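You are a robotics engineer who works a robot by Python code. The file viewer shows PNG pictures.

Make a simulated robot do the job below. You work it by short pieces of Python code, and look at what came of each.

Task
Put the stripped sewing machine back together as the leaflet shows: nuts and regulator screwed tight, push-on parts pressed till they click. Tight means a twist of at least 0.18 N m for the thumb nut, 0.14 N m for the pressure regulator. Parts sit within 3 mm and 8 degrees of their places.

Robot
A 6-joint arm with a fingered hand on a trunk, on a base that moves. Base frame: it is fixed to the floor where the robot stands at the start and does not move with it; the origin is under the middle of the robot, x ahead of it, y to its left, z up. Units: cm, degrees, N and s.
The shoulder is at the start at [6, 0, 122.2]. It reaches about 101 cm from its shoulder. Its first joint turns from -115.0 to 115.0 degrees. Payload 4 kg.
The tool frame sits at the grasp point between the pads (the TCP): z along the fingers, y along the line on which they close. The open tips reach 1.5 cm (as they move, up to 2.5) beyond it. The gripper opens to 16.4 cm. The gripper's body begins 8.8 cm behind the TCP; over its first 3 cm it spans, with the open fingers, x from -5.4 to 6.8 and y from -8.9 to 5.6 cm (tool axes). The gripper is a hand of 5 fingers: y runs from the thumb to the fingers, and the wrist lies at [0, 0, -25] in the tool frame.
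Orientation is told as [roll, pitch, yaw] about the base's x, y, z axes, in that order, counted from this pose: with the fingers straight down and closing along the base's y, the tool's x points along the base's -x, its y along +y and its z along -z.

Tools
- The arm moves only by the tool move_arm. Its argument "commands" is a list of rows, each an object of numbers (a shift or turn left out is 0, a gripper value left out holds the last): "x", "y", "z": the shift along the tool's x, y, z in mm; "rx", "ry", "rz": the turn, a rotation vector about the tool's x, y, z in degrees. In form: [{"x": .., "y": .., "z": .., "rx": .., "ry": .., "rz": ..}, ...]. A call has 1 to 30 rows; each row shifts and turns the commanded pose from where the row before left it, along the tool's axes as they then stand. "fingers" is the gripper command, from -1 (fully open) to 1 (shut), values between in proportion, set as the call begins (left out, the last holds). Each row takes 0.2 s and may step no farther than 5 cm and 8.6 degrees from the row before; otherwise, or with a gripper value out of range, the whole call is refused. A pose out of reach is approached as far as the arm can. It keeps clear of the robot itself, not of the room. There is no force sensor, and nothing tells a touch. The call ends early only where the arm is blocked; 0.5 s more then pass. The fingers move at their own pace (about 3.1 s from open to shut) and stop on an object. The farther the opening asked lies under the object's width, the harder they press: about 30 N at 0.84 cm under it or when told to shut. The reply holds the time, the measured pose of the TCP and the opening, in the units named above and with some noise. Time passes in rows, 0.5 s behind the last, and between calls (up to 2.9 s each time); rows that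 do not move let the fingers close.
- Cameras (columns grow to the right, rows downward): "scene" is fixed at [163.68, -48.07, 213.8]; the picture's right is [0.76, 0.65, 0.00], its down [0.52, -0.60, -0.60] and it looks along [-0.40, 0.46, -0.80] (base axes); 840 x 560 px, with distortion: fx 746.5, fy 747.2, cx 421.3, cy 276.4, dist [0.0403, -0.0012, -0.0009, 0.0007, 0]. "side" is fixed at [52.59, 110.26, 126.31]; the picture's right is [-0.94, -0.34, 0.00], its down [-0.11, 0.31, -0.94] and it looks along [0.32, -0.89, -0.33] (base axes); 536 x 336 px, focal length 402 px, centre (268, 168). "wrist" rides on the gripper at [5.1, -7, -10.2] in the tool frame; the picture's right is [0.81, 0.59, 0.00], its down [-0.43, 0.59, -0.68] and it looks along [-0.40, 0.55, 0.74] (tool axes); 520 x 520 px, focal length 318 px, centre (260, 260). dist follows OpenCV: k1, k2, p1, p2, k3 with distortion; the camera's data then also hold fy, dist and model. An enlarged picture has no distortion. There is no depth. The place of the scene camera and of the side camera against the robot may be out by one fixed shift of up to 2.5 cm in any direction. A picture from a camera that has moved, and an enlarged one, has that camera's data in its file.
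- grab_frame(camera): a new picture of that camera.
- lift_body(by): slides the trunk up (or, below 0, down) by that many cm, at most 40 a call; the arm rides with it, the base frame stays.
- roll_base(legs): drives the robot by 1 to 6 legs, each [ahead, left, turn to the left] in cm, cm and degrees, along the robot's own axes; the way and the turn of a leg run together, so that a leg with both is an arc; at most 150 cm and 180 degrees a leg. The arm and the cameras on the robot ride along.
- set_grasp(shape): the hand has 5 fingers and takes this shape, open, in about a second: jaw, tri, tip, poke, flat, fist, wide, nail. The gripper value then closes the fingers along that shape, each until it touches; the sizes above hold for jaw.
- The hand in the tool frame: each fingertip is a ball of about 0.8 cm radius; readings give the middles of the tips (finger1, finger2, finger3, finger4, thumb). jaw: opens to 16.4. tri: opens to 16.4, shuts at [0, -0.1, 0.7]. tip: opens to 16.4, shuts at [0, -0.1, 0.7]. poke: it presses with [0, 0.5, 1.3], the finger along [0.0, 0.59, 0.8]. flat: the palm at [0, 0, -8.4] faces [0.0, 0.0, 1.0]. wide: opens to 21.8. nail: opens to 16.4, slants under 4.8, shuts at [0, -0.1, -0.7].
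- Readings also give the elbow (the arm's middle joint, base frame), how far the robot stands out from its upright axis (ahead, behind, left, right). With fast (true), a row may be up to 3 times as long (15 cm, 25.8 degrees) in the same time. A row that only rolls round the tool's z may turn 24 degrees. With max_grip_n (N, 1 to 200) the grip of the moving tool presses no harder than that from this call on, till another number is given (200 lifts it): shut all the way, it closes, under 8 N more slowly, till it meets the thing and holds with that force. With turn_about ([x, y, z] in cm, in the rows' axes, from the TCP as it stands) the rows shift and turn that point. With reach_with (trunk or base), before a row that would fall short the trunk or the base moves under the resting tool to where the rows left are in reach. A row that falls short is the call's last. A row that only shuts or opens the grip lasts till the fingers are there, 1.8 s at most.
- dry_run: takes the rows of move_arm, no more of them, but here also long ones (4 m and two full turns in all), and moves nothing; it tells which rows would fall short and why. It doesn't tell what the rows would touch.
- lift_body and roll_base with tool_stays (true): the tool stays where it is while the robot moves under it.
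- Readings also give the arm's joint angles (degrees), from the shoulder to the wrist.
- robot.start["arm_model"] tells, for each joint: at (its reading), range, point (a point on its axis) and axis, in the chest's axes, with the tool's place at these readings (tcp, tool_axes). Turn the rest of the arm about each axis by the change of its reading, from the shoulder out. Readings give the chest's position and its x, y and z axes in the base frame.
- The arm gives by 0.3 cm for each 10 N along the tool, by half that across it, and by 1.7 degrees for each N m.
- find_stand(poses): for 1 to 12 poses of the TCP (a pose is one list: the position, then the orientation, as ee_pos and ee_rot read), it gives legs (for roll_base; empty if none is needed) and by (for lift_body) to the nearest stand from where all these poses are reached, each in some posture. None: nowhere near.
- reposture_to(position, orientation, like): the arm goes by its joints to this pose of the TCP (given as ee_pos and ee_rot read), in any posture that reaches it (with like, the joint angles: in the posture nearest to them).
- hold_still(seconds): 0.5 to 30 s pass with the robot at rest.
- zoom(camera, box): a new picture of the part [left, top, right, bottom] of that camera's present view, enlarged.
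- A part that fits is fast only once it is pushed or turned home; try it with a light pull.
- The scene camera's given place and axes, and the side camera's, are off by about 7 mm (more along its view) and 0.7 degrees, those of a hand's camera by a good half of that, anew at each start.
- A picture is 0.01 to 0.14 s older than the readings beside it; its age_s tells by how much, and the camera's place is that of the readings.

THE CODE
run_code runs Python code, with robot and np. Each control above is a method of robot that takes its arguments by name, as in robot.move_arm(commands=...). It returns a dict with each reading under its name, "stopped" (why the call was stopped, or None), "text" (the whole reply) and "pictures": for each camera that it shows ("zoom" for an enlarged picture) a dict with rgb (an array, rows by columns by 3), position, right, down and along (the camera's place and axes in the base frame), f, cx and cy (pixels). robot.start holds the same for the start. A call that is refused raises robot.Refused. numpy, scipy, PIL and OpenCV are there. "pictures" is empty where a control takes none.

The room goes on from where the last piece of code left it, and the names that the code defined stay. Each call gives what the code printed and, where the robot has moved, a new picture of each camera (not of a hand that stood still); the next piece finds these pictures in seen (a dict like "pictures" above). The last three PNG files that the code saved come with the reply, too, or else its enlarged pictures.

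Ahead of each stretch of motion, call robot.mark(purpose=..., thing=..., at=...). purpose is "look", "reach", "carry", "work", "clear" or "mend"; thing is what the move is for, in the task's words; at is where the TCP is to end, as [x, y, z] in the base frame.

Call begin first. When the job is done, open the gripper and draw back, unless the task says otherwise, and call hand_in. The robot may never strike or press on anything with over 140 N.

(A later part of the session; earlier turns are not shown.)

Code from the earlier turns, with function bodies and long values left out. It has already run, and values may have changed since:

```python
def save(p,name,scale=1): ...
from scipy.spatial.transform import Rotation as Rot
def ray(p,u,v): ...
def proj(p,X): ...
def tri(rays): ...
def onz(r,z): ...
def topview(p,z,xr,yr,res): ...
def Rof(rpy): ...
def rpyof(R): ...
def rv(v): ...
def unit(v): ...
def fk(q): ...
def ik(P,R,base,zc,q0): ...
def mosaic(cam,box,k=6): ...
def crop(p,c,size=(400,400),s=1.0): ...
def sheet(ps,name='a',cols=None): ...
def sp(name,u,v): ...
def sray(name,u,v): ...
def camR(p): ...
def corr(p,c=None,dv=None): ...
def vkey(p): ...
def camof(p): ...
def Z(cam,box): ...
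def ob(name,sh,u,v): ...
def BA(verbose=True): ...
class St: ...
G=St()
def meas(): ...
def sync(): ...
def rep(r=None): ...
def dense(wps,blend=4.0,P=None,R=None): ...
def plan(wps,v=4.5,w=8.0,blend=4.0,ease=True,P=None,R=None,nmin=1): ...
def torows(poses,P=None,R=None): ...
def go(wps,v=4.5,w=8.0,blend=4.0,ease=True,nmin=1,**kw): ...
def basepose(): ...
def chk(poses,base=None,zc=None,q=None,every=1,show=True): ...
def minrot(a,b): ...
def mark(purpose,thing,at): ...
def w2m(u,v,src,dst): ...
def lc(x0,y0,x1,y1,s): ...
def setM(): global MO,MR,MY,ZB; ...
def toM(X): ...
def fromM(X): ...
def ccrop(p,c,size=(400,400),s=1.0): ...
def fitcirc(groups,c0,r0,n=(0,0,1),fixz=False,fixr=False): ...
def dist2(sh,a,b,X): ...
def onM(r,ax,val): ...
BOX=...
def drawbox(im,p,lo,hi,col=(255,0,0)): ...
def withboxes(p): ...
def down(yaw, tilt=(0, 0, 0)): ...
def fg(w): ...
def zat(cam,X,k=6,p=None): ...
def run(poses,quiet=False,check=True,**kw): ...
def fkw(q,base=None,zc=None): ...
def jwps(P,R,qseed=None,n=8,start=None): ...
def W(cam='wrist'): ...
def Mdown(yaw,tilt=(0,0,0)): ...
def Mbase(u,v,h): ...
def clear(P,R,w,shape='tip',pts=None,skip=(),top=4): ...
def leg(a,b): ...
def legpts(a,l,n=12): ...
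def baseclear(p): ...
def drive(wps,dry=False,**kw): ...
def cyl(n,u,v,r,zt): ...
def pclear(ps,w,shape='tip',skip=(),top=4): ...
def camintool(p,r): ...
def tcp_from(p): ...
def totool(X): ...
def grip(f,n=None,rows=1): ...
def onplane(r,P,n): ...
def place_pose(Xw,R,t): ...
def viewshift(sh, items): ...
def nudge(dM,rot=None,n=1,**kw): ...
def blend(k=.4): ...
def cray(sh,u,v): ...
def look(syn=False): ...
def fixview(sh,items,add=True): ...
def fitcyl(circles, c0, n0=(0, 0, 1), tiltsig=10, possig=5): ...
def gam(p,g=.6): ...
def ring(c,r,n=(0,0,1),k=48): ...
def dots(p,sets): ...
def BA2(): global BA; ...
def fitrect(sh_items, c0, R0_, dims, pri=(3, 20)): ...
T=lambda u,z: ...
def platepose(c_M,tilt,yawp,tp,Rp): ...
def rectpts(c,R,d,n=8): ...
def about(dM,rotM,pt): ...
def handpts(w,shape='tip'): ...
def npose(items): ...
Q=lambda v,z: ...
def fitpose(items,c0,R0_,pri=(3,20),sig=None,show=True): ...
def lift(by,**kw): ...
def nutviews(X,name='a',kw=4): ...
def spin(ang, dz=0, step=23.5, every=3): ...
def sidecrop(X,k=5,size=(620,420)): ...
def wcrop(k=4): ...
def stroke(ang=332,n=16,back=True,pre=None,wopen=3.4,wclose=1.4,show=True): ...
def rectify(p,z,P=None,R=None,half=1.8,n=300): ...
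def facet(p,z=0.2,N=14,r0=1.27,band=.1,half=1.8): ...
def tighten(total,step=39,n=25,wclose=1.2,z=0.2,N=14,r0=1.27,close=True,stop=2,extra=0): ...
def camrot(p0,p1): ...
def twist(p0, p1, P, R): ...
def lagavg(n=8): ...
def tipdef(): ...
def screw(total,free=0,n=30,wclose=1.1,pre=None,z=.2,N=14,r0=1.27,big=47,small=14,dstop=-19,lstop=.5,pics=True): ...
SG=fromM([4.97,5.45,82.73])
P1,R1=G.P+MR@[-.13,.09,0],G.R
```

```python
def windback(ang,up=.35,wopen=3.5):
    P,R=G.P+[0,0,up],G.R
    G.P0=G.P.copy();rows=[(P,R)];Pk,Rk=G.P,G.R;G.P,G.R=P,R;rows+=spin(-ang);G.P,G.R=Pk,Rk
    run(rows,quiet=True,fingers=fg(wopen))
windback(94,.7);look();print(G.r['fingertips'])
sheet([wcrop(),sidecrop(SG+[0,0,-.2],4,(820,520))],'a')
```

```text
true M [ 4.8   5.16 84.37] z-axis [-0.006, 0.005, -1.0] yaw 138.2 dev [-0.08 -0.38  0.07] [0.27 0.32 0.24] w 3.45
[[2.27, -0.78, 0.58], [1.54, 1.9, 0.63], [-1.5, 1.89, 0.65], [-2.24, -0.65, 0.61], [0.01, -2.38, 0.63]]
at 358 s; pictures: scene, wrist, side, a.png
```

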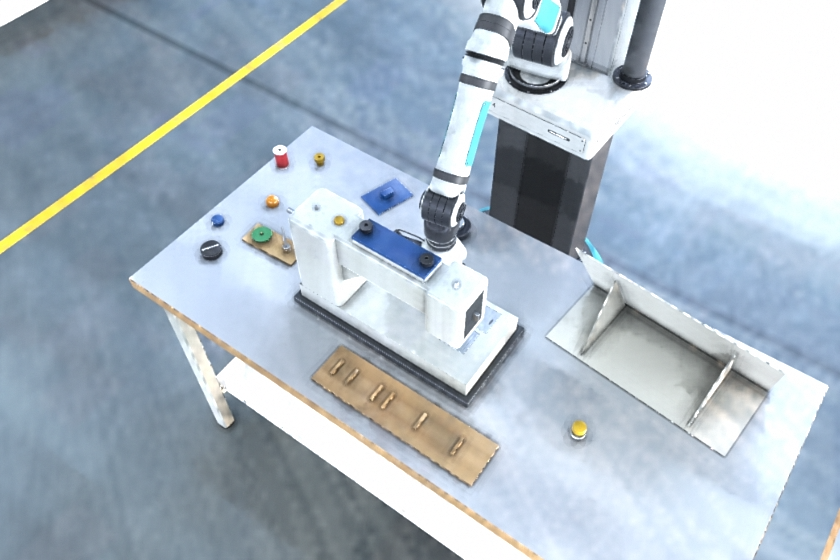

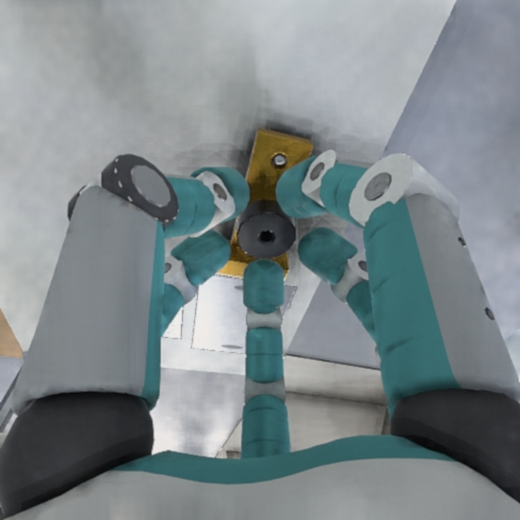

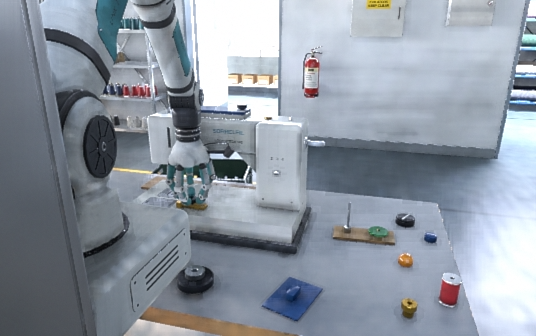

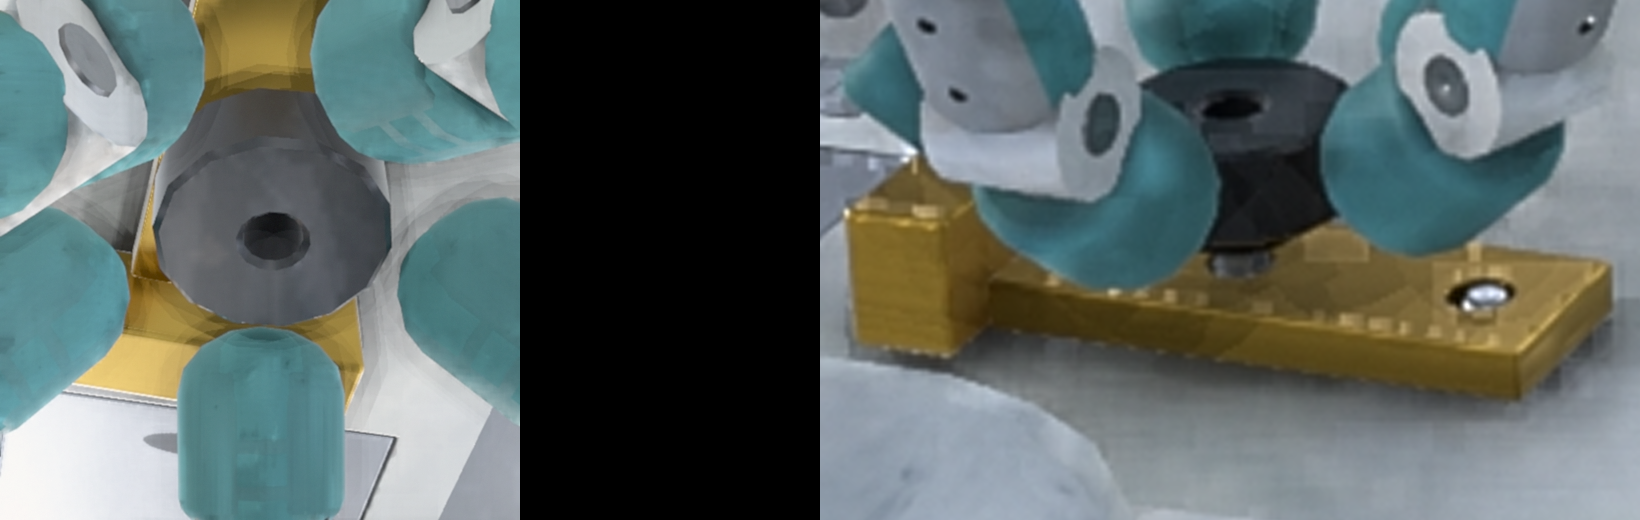

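```python
zt=onM(cray('a',1234,106),1,5.45);print(zt)
X=onz(cray('a',273,238),zt[2]);d=toM(X)-toM(G.aP);print(toM(X),d)
gi=[('a',(845,210),(3.6,2,1)),('a',(853,345),(3.6,2,-.6)),('a',(949,356),(2.4,2,-.6)),('a',(1520,398),(-3.8,1.2,-.6)),('a',(1520,352),(-3.8,1.2,0)),('a',(1611,265),(-3.8,-1.2,0)),('a',(1481,295),(-2.8,0,0))]
fitpose(gi,fromM([4.97,5.45,81.6]),MR,pri=([1,1,.02],[.05,.05,10]))
def gstroke(pre,n=12,ang=195,back=True):
    run([(G.P+MR@np.array(pre),G.R)]*2,quiet=True,fingers=fg(1.5),max_grip_n=n,check=False);look();p0=facet(wcrop(),.6)
    run(spin(ang),quiet=True);look();p1=facet(wcrop(),.6)
    print('  phase',p0[:2],p1[:2],'defl',tipdef().round(0),'z',np.array(G.r['fingertips'])[:,2],'lag %.2f'%np.degrees(Rot.from_matrix(G.aR.T@G.R).as_rotvec()[2]))
    s=sidecrop(SG+[0,0,-.2],4,(820,520))
    if back: windback(ang,.35)
    return p0[3],p1[3],s
o=gstroke([d[0]*.7,d[1]*.8,-.33]);look()
sheet([o[0],o[1],crop(o[2],(410,260),(560,360),.9),crop(sidecrop(SG+[0,0,-.2],4,(820,520)),(410,260),(560,360),.9)],'c',2);sheet([sidecrop(SG+[0,0,-.2],4,(820,520))],'a')
```

```text
[ 4.96  5.45 83.44]
[ 4.97  5.36 83.44] [ 0.16  0.2  -0.93]
  pose M [ 5.02  5.39 81.6 ] rot M [ 0.02 -0.01 -1.92] res 0.054
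  true M [ 4.85  5.45 83.97] z-axis [-0.005, 0.002, -1.0] yaw 137.8 dev [-0.14 -0.25 -0.  ] [ 0.12  0.31 -0.17] w 2.21
  true M [ 5.04  5.42 83.87] z-axis [0.003, 0.002, -1.0] yaw -57.2 dev [ 0.05 -0.28 -0.1 ] [ 0.09 -0.17 -0.19] w 2.29
  phase (np.float64(16.5), np.float64(0.14)) (np.float64(15.7), np.float64(0.17)) defl [-3.  1.  1. -1.] z [0.66 0.57 0.57 0.57 0.65] lag -0.19
  true M [ 5.06  5.55 84.25] z-axis [-0.005, -0.005, -1.0] yaw 137.9 dev [ 0.07 -0.16 -0.07] [-0.26  0.27 -0.08] w 3.68
at 364 s; pictures: scene, wrist, side, c.png, a.png
```

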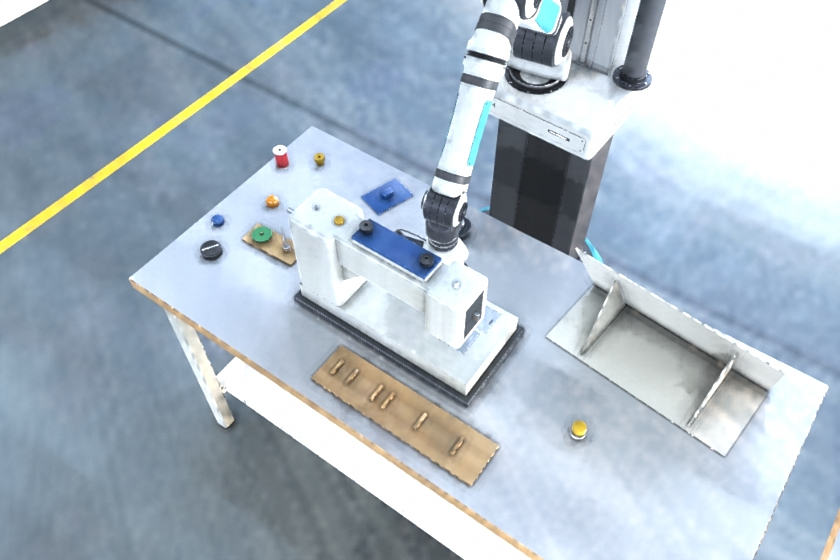

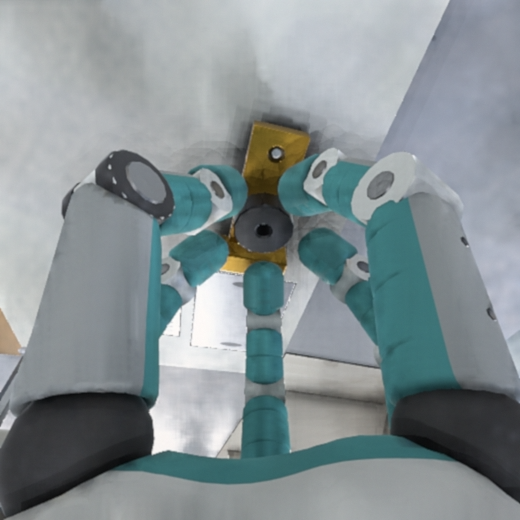

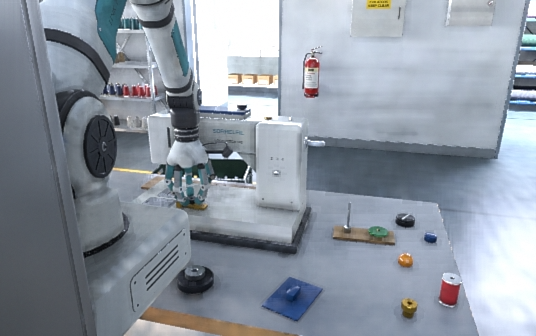

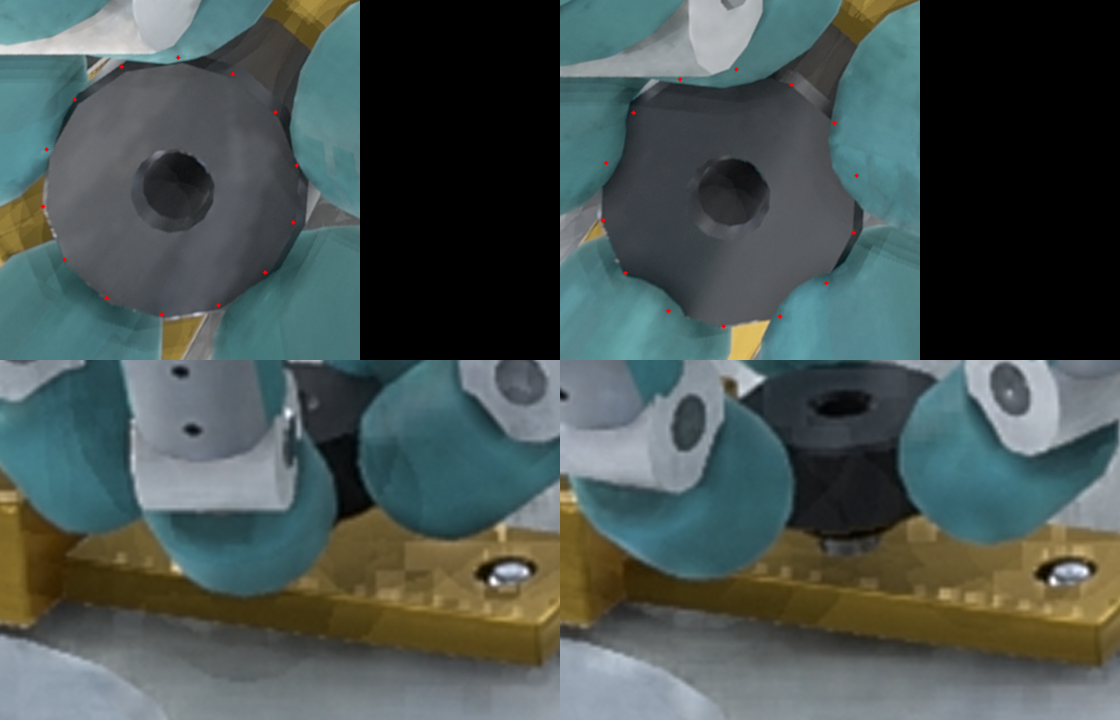

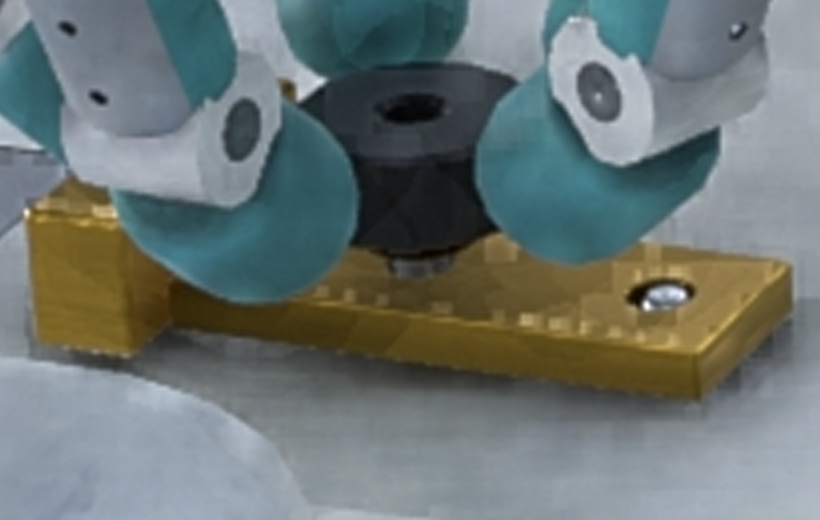

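```python
ims=[]
for i in range(4):
    o=gstroke([0,0,-.35]);ims+=[o[1]]
    if np.abs(tipdef()).max()>9: break
look();sheet(ims,'c');sheet([sidecrop(SG+[0,0,-.2],4,(820,520))],'a')
```

```text
true M [ 4.96  5.5  83.92] z-axis [-0.004, -0.004, -1.0] yaw 137.8 dev [-0.04 -0.2  -0.05] [-0.23  0.25 -0.21] w 2.17
  true M [ 4.95  5.48 83.93] z-axis [-0.001, 0.001, -1.0] yaw -57.4 dev [-0.04 -0.22 -0.04] [ 0.08  0.06 -0.36] w 2.25
  phase (np.float64(25.5), np.float64(0.1)) (np.float64(24.7), np.float64(0.25)) defl [ 3. -1. -2. -2.] z [0.59 0.57 0.64 0.61 0.6 ] lag -0.36
  true M [ 4.98  5.59 84.02] z-axis [-0.002, 0.002, -1.0] yaw 137.9 dev [-0.01 -0.11  0.05] [ 0.1   0.1  -0.15] w 2.36
  true M [ 4.95  5.5  83.75] z-axis [-0.004, 0.002, -1.0] yaw -57.1 dev [-0.04 -0.2  -0.22] [ 0.13  0.24 -0.12] w 2.43
  phase (np.float64(5.7), np.float64(0.15)) (np.float64(3.2), np.float64(0.15)) defl [-0.  3. -0. -1.] z [0.6  0.65 0.66 0.61 0.56] lag -0.12
  true M [ 4.94  5.6  83.95] z-axis [-0.007, 0.001, -1.0] yaw 138.1 dev [-0.06 -0.11 -0.02] [0.03 0.41 0.13] w 2.42
  true M [ 5.    5.32 83.89] z-axis [-0.003, 0.003, -1.0] yaw -57.2 dev [ 0.   -0.38 -0.08] [ 0.19  0.2  -0.17] w 2.34
  phase (np.float64(14.8), np.float64(0.12)) (np.float64(11.5), np.float64(0.21)) defl [ 2. -1. -1.  0.] z [0.65 0.59 0.64 0.66 0.62] lag -0.17
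  true M [ 4.96  5.42 84.06] z-axis [-0.002, -0.002, -1.0] yaw 137.8 dev [-0.03 -0.29  0.09] [-0.13  0.1  -0.18] w 2.22
  true M [ 5.07  5.39 83.94] z-axis [-0.005, 0.005, -1.0] yaw -57.2 dev [ 0.08 -0.31 -0.03] [ 0.28  0.31 -0.24] w 2.32
  phase (np.float64(24.3), np.float64(0.1)) (np.float64(21.6), np.float64(0.25)) defl [ 1. -0. -1. -2.] z [0.63 0.51 0.55 0.6  0.62] lag -0.24
  true M [ 4.95  5.48 84.4 ] z-axis [-0.004, 0.005, -1.0] yaw 138.2 dev [-0.04 -0.22  0.08] [0.27 0.22 0.19] w 3.57
at 387 s; pictures: scene, wrist, side, c.png, a.png
```

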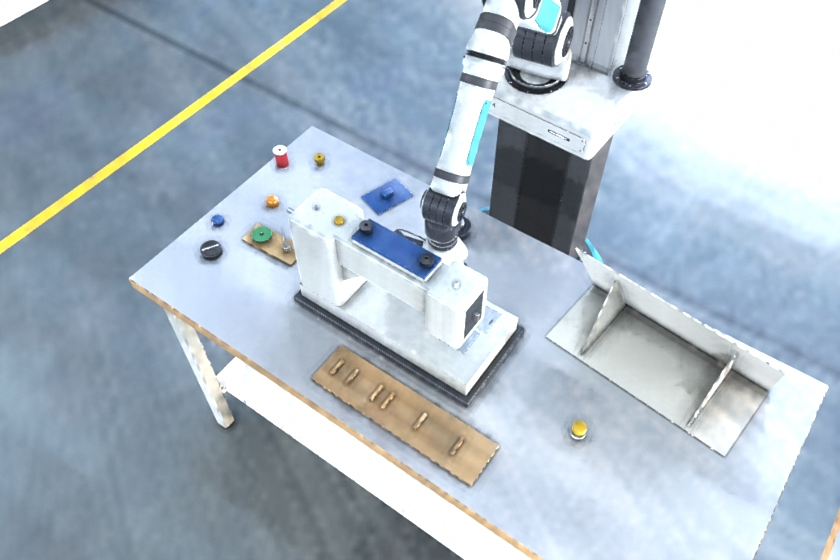

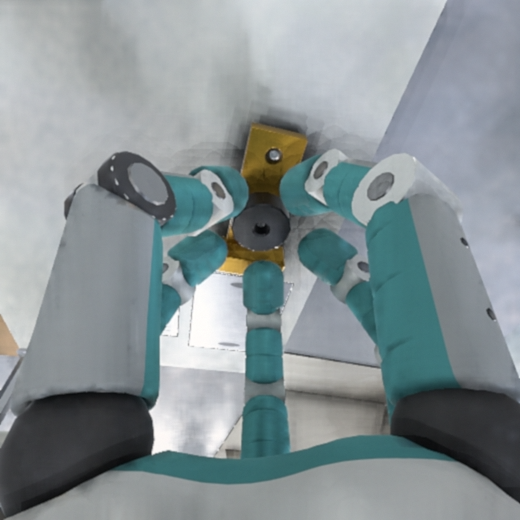

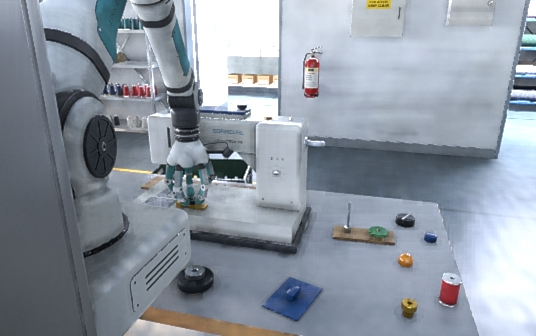

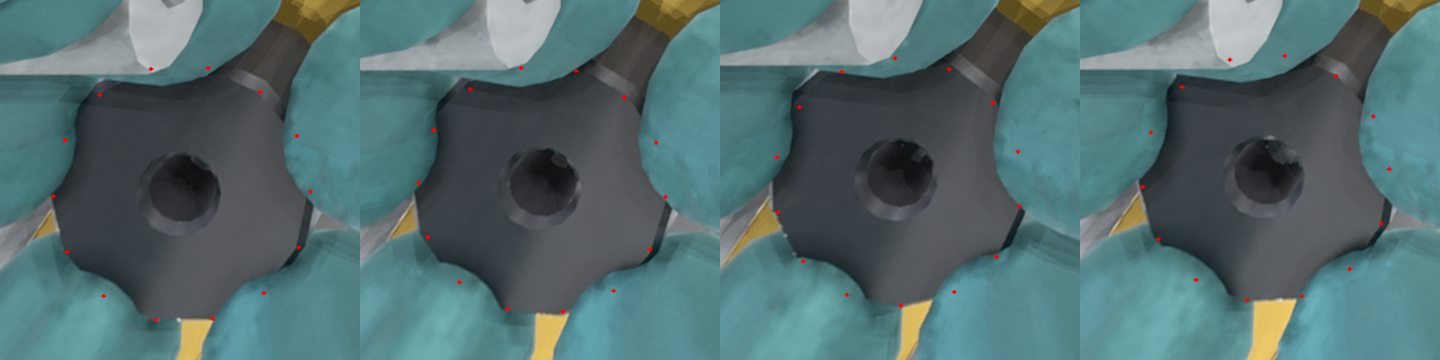

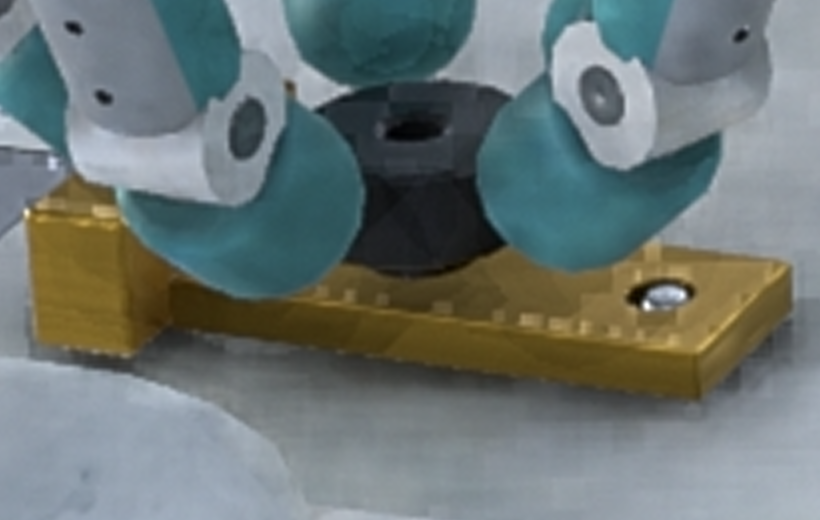

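```python
o=gstroke([-.05,-.03,-.38]);
st,done=screw(195,free=94,n=16,wclose=1.4,pre=[0,0,-.38],z=.7);print(st,done)
if st=='free': windback(done,.42);look()
sheet([wcrop(),sidecrop(SG+[0,0,-.2],4,(820,520))],'a')
```

```text
true M [ 5.01  5.44 84.  ] z-axis [-0.003, 0.005, -1.0] yaw 138.0 dev [ 0.06 -0.23  0.06] [ 0.31  0.18 -0.02] w 2.43
  true M [ 5.07  5.39 83.86] z-axis [-0.003, 0.005, -1.0] yaw -57.3 dev [ 0.13 -0.28 -0.08] [ 0.29  0.19 -0.28] w 2.51
  phase (np.float64(12.1), np.float64(0.13)) (np.float64(12.5), np.float64(0.15)) defl [-1. -1. -2. -2.] z [0.6  0.51 0.65 0.61 0.61] lag -0.28
  94 phase (np.float64(20.8), np.float64(0.19)) defl [-0. -1. -0.  0.] z [0.55 0.66 0.65 0.59 0.54] lag -0.19
  141 phase (np.float64(22.4), np.float64(0.26)) defl [ 3. -1.  1.  1.] z [0.59 0.66 0.63 0.51 0.59] lag -0.36
  188 phase (np.float64(22.8), np.float64(0.3)) defl [ 1. -1.  1.  2.] z [0.61 0.66 0.63 0.6  0.59] lag -0.15
  195 phase (np.float64(23.0), np.float64(0.33)) defl [ 1. -1.  1.  2.] z [0.67 0.66 0.63 0.6  0.59] lag 0.01
free 195
  true M [ 4.86  5.39 84.43] z-axis [-0.003, 0.002, -1.0] yaw 137.9 dev [-0.09 -0.28  0.1 ] [ 0.1   0.18 -0.06] w 3.42
at 400 s; pictures: scene, wrist, side, c.png, a.png
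```

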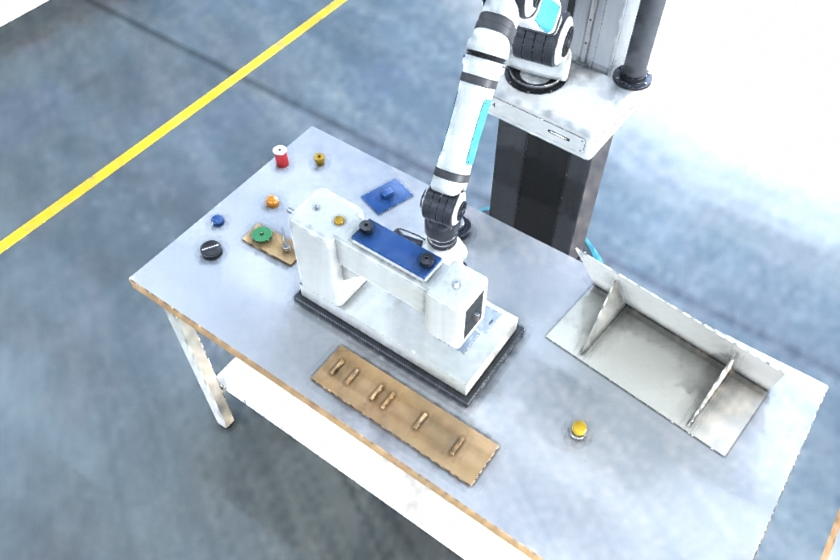

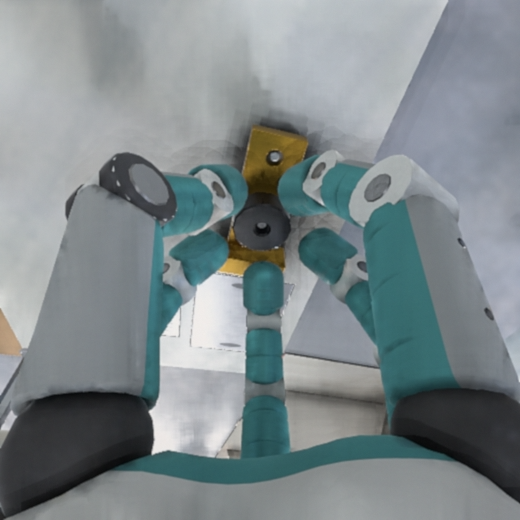

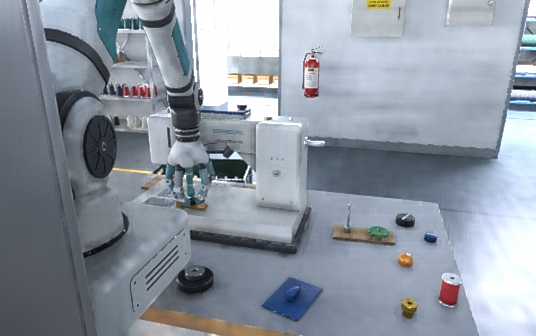

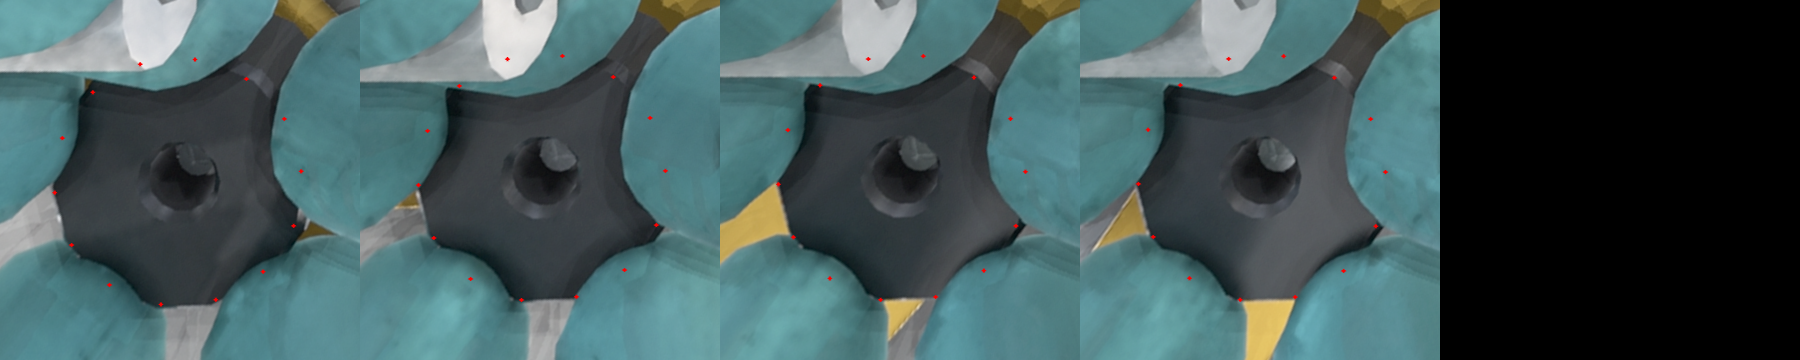

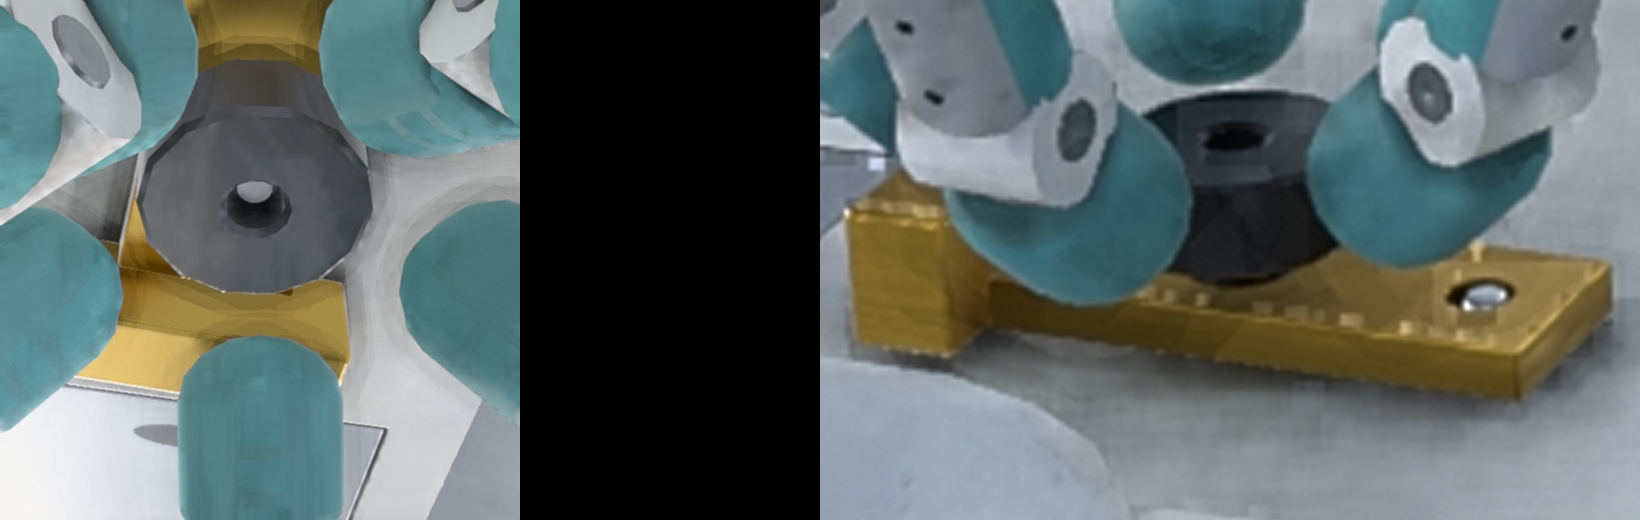

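```python
st,done=screw(195,free=0,n=26,wclose=1.3,pre=[0,0,-.52],z=.7,big=32,small=12,dstop=-17,lstop=.6);print(st,done);look()
sheet([sidecrop(SG+[0,0,-.2],4,(820,520))],'a')
```

```text
32 phase (np.float64(11.1), np.float64(0.28)) defl [-0.  3.  1. -0.] z [0.42 0.49 0.3  0.49 0.46] lag 0.15
  64 phase (np.float64(9.6), np.float64(0.22)) defl [-0.  3. -3.  1.] z [0.42 0.49 0.4  0.5  0.46] lag 0.07
  96 phase (np.float64(10.9), np.float64(0.43)) defl [-3. -2. -6. -1.] z [0.53 0.45 0.39 0.53 0.41] lag 0.22
  128 phase (np.float64(0.8), np.float64(0.27)) defl [-11. -14. -16. -10.] z [0.52 0.55 0.41 0.48 0.41] lag 0.49
  140 phase (np.float64(23.9), np.float64(0.31)) defl [ -9. -14. -18. -10.] z [0.54 0.55 0.45 0.48 0.41] lag 0.81
tight 140
  true M [ 4.77  5.34 84.23] z-axis [-0.002, 0.008, -1.0] yaw -1.2 dev [-0.17 -0.33  0.42] [0.43 0.1  0.81] w 2.15
at 404 s; pictures: scene, wrist, side, c.png, a.png
```

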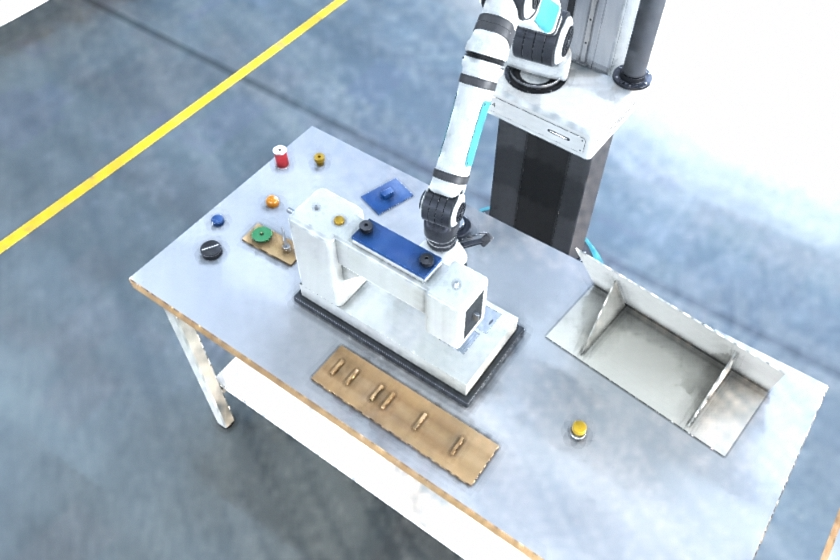

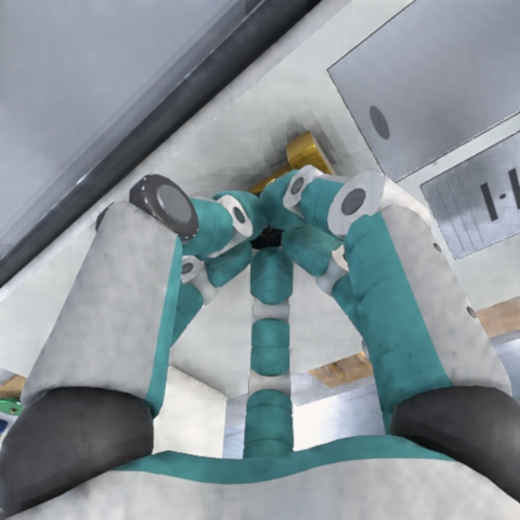

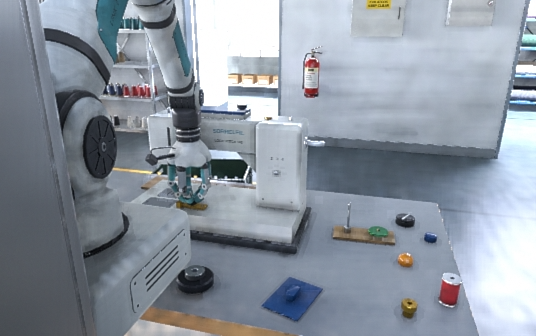

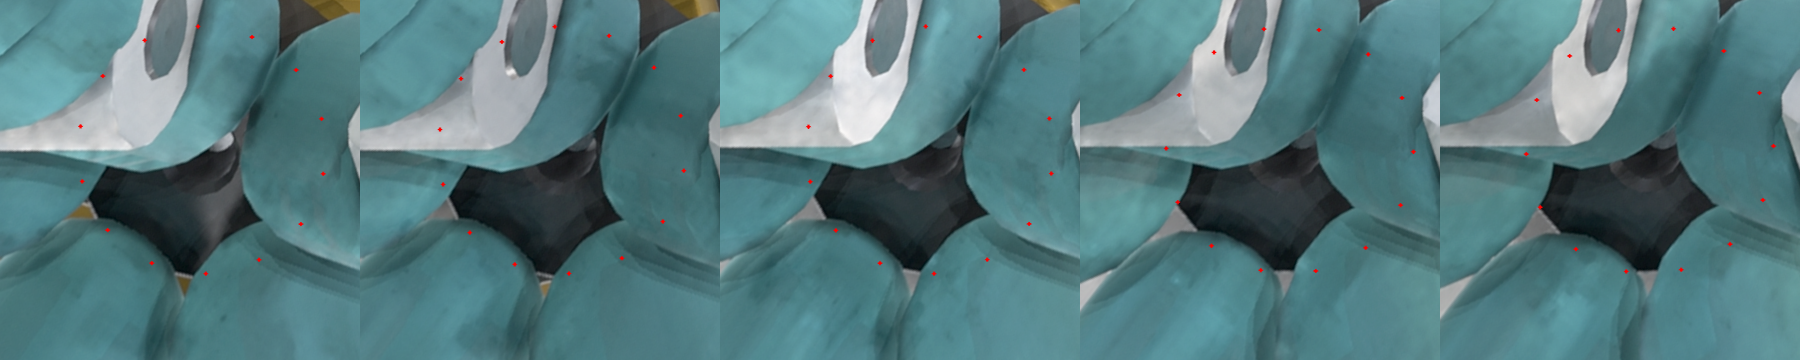

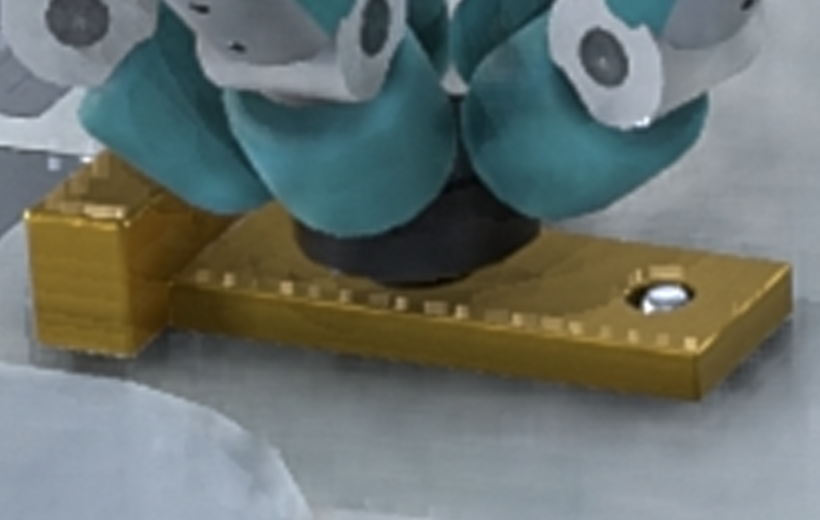

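```python
run(spin(12),quiet=True);print(tipdef().round(0),lagavg(1));p0=W()
mark('clear','thumb nut',G.P+[0,0,3])
run([(G.P+[0,0,.55],G.R)]*2,quiet=True,fingers=fg(3.8));p1=W();print(lagavg(1),G.r['joint angles'])
twist(p0,p1,G.aP,G.aR);look();sheet([wcrop(),sidecrop(SG+[0,0,-.2],4,(820,520))],'a')
```

```text
[-15. -19. -19. -18.] (np.float64(0.73), np.float64(0.0))
(np.float64(-0.04), np.float64(0.0)) [-12.0, 37.6, 0.0, 103.8, 0.0, 38.7, 24.3]
  hand moved [ 0.08 -0.01 -0.03] turned [-0.14  0.18  0.31] n 119 med res 0.86
  true M [ 4.94  5.52 84.42] z-axis [-0.001, 0.005, -1.0] yaw -14.0 dev [-0.   -0.15  0.06] [ 0.27  0.06 -0.04] w 3.77
at 406 s; pictures: scene, wrist, side, a.png
```

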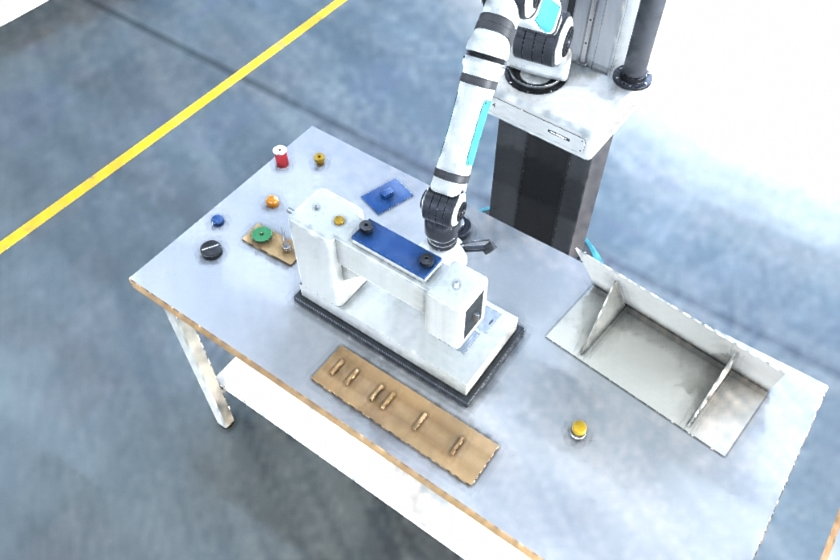

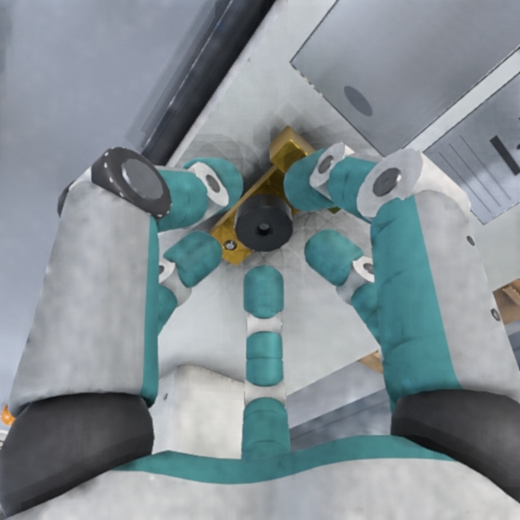

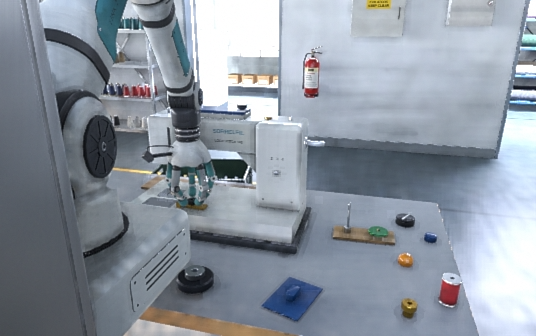

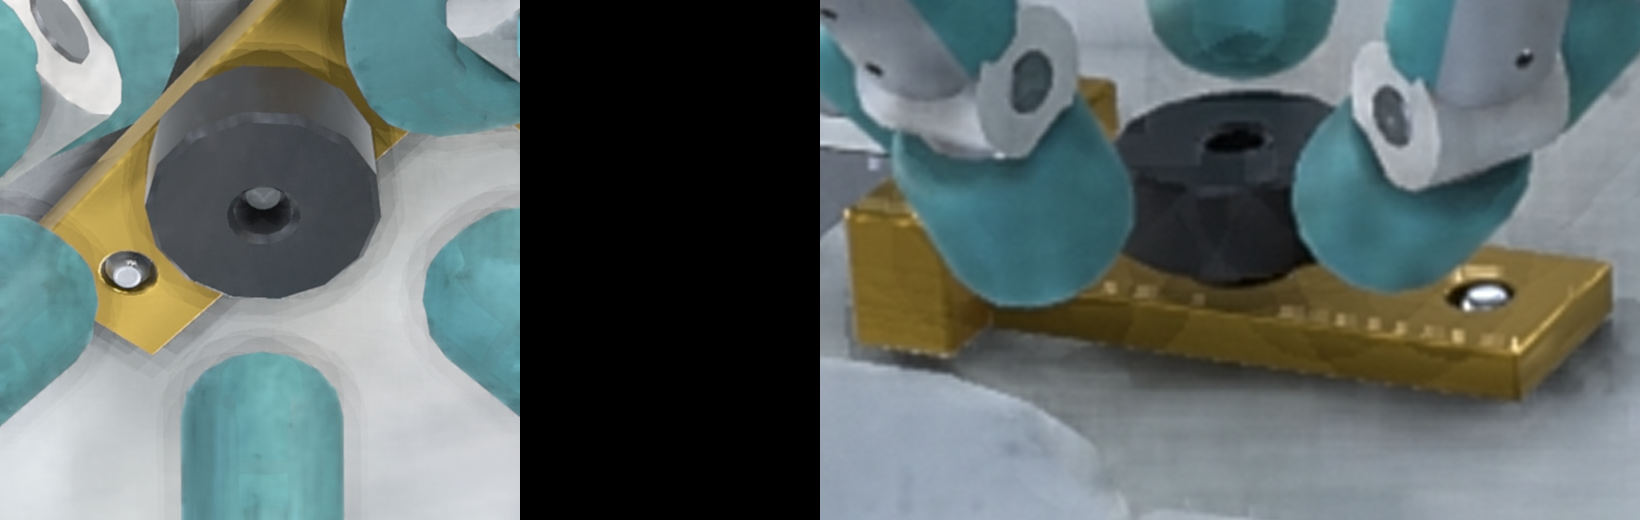

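```python
ph0=facet(wcrop(),1.1);print(ph0[:3]);y0=np.degrees(np.arctan2(*(G.R[:,0]@MR)[1::-1]))
mark('work','thumb nut',G.P-[0,0,.6])
run([(G.P+MR@[0,-.05,-.62],G.R)]*2,quiet=True,fingers=fg(1.4),max_grip_n=30,check=False)
nudge([0,0,-.25]);look();print(G.r['fingertips'],lagavg(1))
for a in (20,11,11):
    run(spin(a),quiet=True);look();print(tipdef().round(0),np.array(G.r['fingertips'])[:,2],lagavg(1))
    if lagavg(1)[0]>1.15 or np.ptp(tipdef())>25: break
s1=sidecrop(SG+[0,0,-.2],4,(820,520))
mark('clear','thumb nut',G.P+[0,0,3])
run([(G.P+[0,0,.9],G.R)]*2,quiet=True,fingers=fg(3.8));look();print(lagavg(1))
ph1=facet(wcrop(),1.1);y1=np.degrees(np.arctan2(*(G.R[:,0]@MR)[1::-1]));print(ph1[:3],'hand turned',y0-y1,'nut turned mod 25.7:',(ph1[0]-ph0[0]+(y0-y1))%(360/14))
sheet([ph0[3],ph1[3]],'c');sheet([s1,sidecrop(SG+[0,0,-.2],4,(820,520))],'a')
```

```text
(np.float64(14.4), np.float64(0.52), array([ 0.06, -0.02,  1.29]))
  true M [ 4.99  5.51 84.18] z-axis [-0.0, -0.0, -1.0] yaw -14.1 dev [ 0.05 -0.11  0.69] [-0.01  0.   -0.06] w 2.11
[[1.52, -0.39, 0.36], [0.94, 1.25, 0.52], [-0.88, 1.27, 0.37], [-1.4, -0.65, 0.54], [0.01, -1.15, 0.4]] (np.float64(-0.06), np.float64(0.0))
  true M [ 4.9   5.52 84.29] z-axis [0.005, -0.001, -1.0] yaw -33.2 dev [-0.04 -0.11  0.8 ] [-0.08 -0.29  0.79] w 2.06
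[-12. -16. -16. -10.] [0.51 0.56 0.5  0.47 0.4 ] (np.float64(0.79), np.float64(0.0))
  true M [ 4.92  5.58 84.19] z-axis [0.007, -0.001, -1.0] yaw -44.0 dev [-0.02 -0.05  0.7 ] [-0.08 -0.39  0.96] w 2.07
[-16. -25. -28. -19.] [0.47 0.45 0.43 0.39 0.23] (np.float64(0.96), np.float64(0.0))
  true M [ 4.96  5.66 84.26] z-axis [0.008, -0.004, -1.0] yaw -55.2 dev [0.01 0.04 0.77] [-0.21 -0.47  0.78] w 2.07
[-22. -26. -37. -27.] [0.48 0.49 0.41 0.34 0.23] (np.float64(0.78), np.float64(0.0))
  true M [ 5.03  5.46 84.37] z-axis [0.0, -0.003, -1.0] yaw -56.0 dev [ 0.08 -0.16 -0.02] [-0.16 -0.    0.02] w 3.94
(np.float64(0.02), np.float64(0.0))
(np.float64(0.7), np.float64(0.46), array([ 0.14, -0.14,  1.29])) hand turned 42.000000000000036 nut turned mod 25.7: 2.5857142857143174
at 410 s; pictures: scene, wrist, side, c.png, a.png
```

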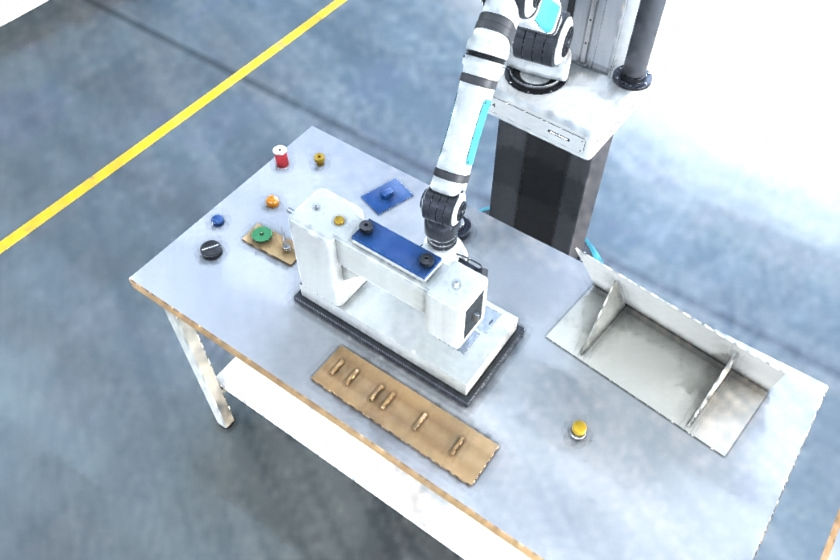

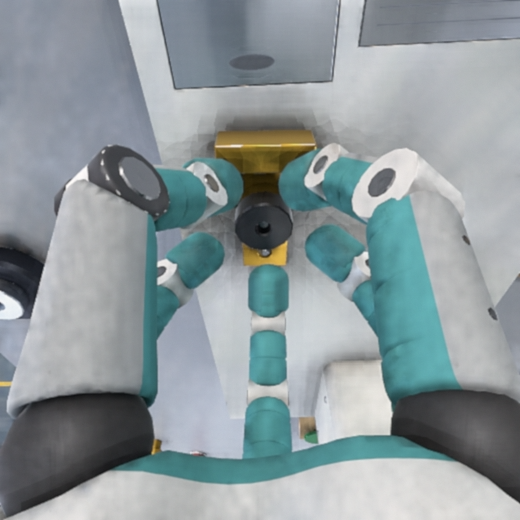

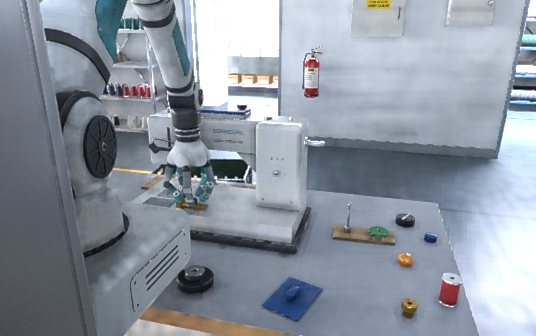

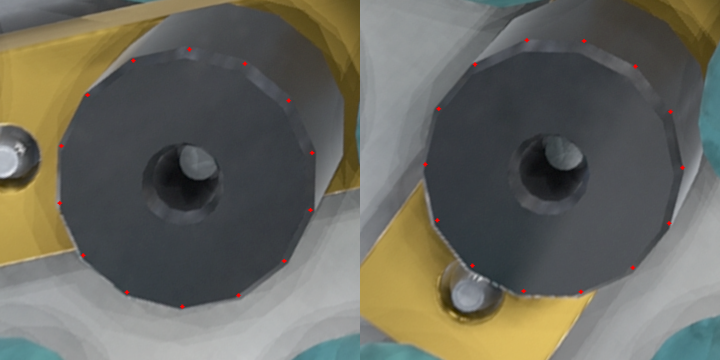

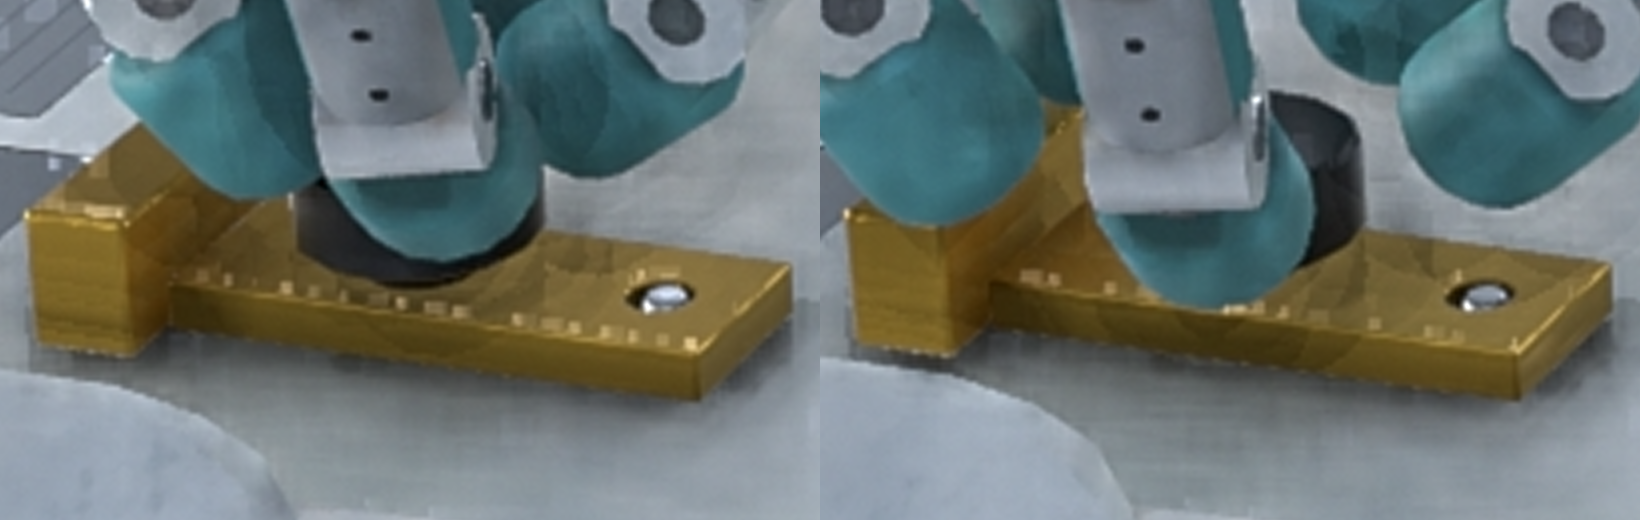

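```python
BOX['nut3']=([3.65,4.15,81.6],[6.3,6.75,83.1]);BOX.pop('gstud')
items=[fromM([-47.38,26.1,76]),fromM([-47.9,8,76]),fromM([-34.22,-1.49,79.7]),fromM([-41.74,-1.9,76.3]),fromM([-55.08,20.08,77.5]),fromM([-54.5,-4.4,75.5])]
ks=[3,3,1.7,3,2.4,3]
sheet([crop(zat('side',X,6),X,(310,480),k*.8) for X,k in zip(items,ks)]+[crop(zat('scene',X,6),X,(310,480),k*.9) for X,k in zip(items,ks)],'a',6)
t=[fromM([-18.24,-4.85,103.3]),fromM([-12.44,-4.83,103.1]),fromM([15.12,-4.8,103.5])]
sheet([crop(zat('side',X,6),X,(460,400),5) for X in t]+[crop(zat('scene',X,6),X,(460,400),4) for X in t],'b',3)
```

```text
at 410 s; pictures: a.png, b.png
```

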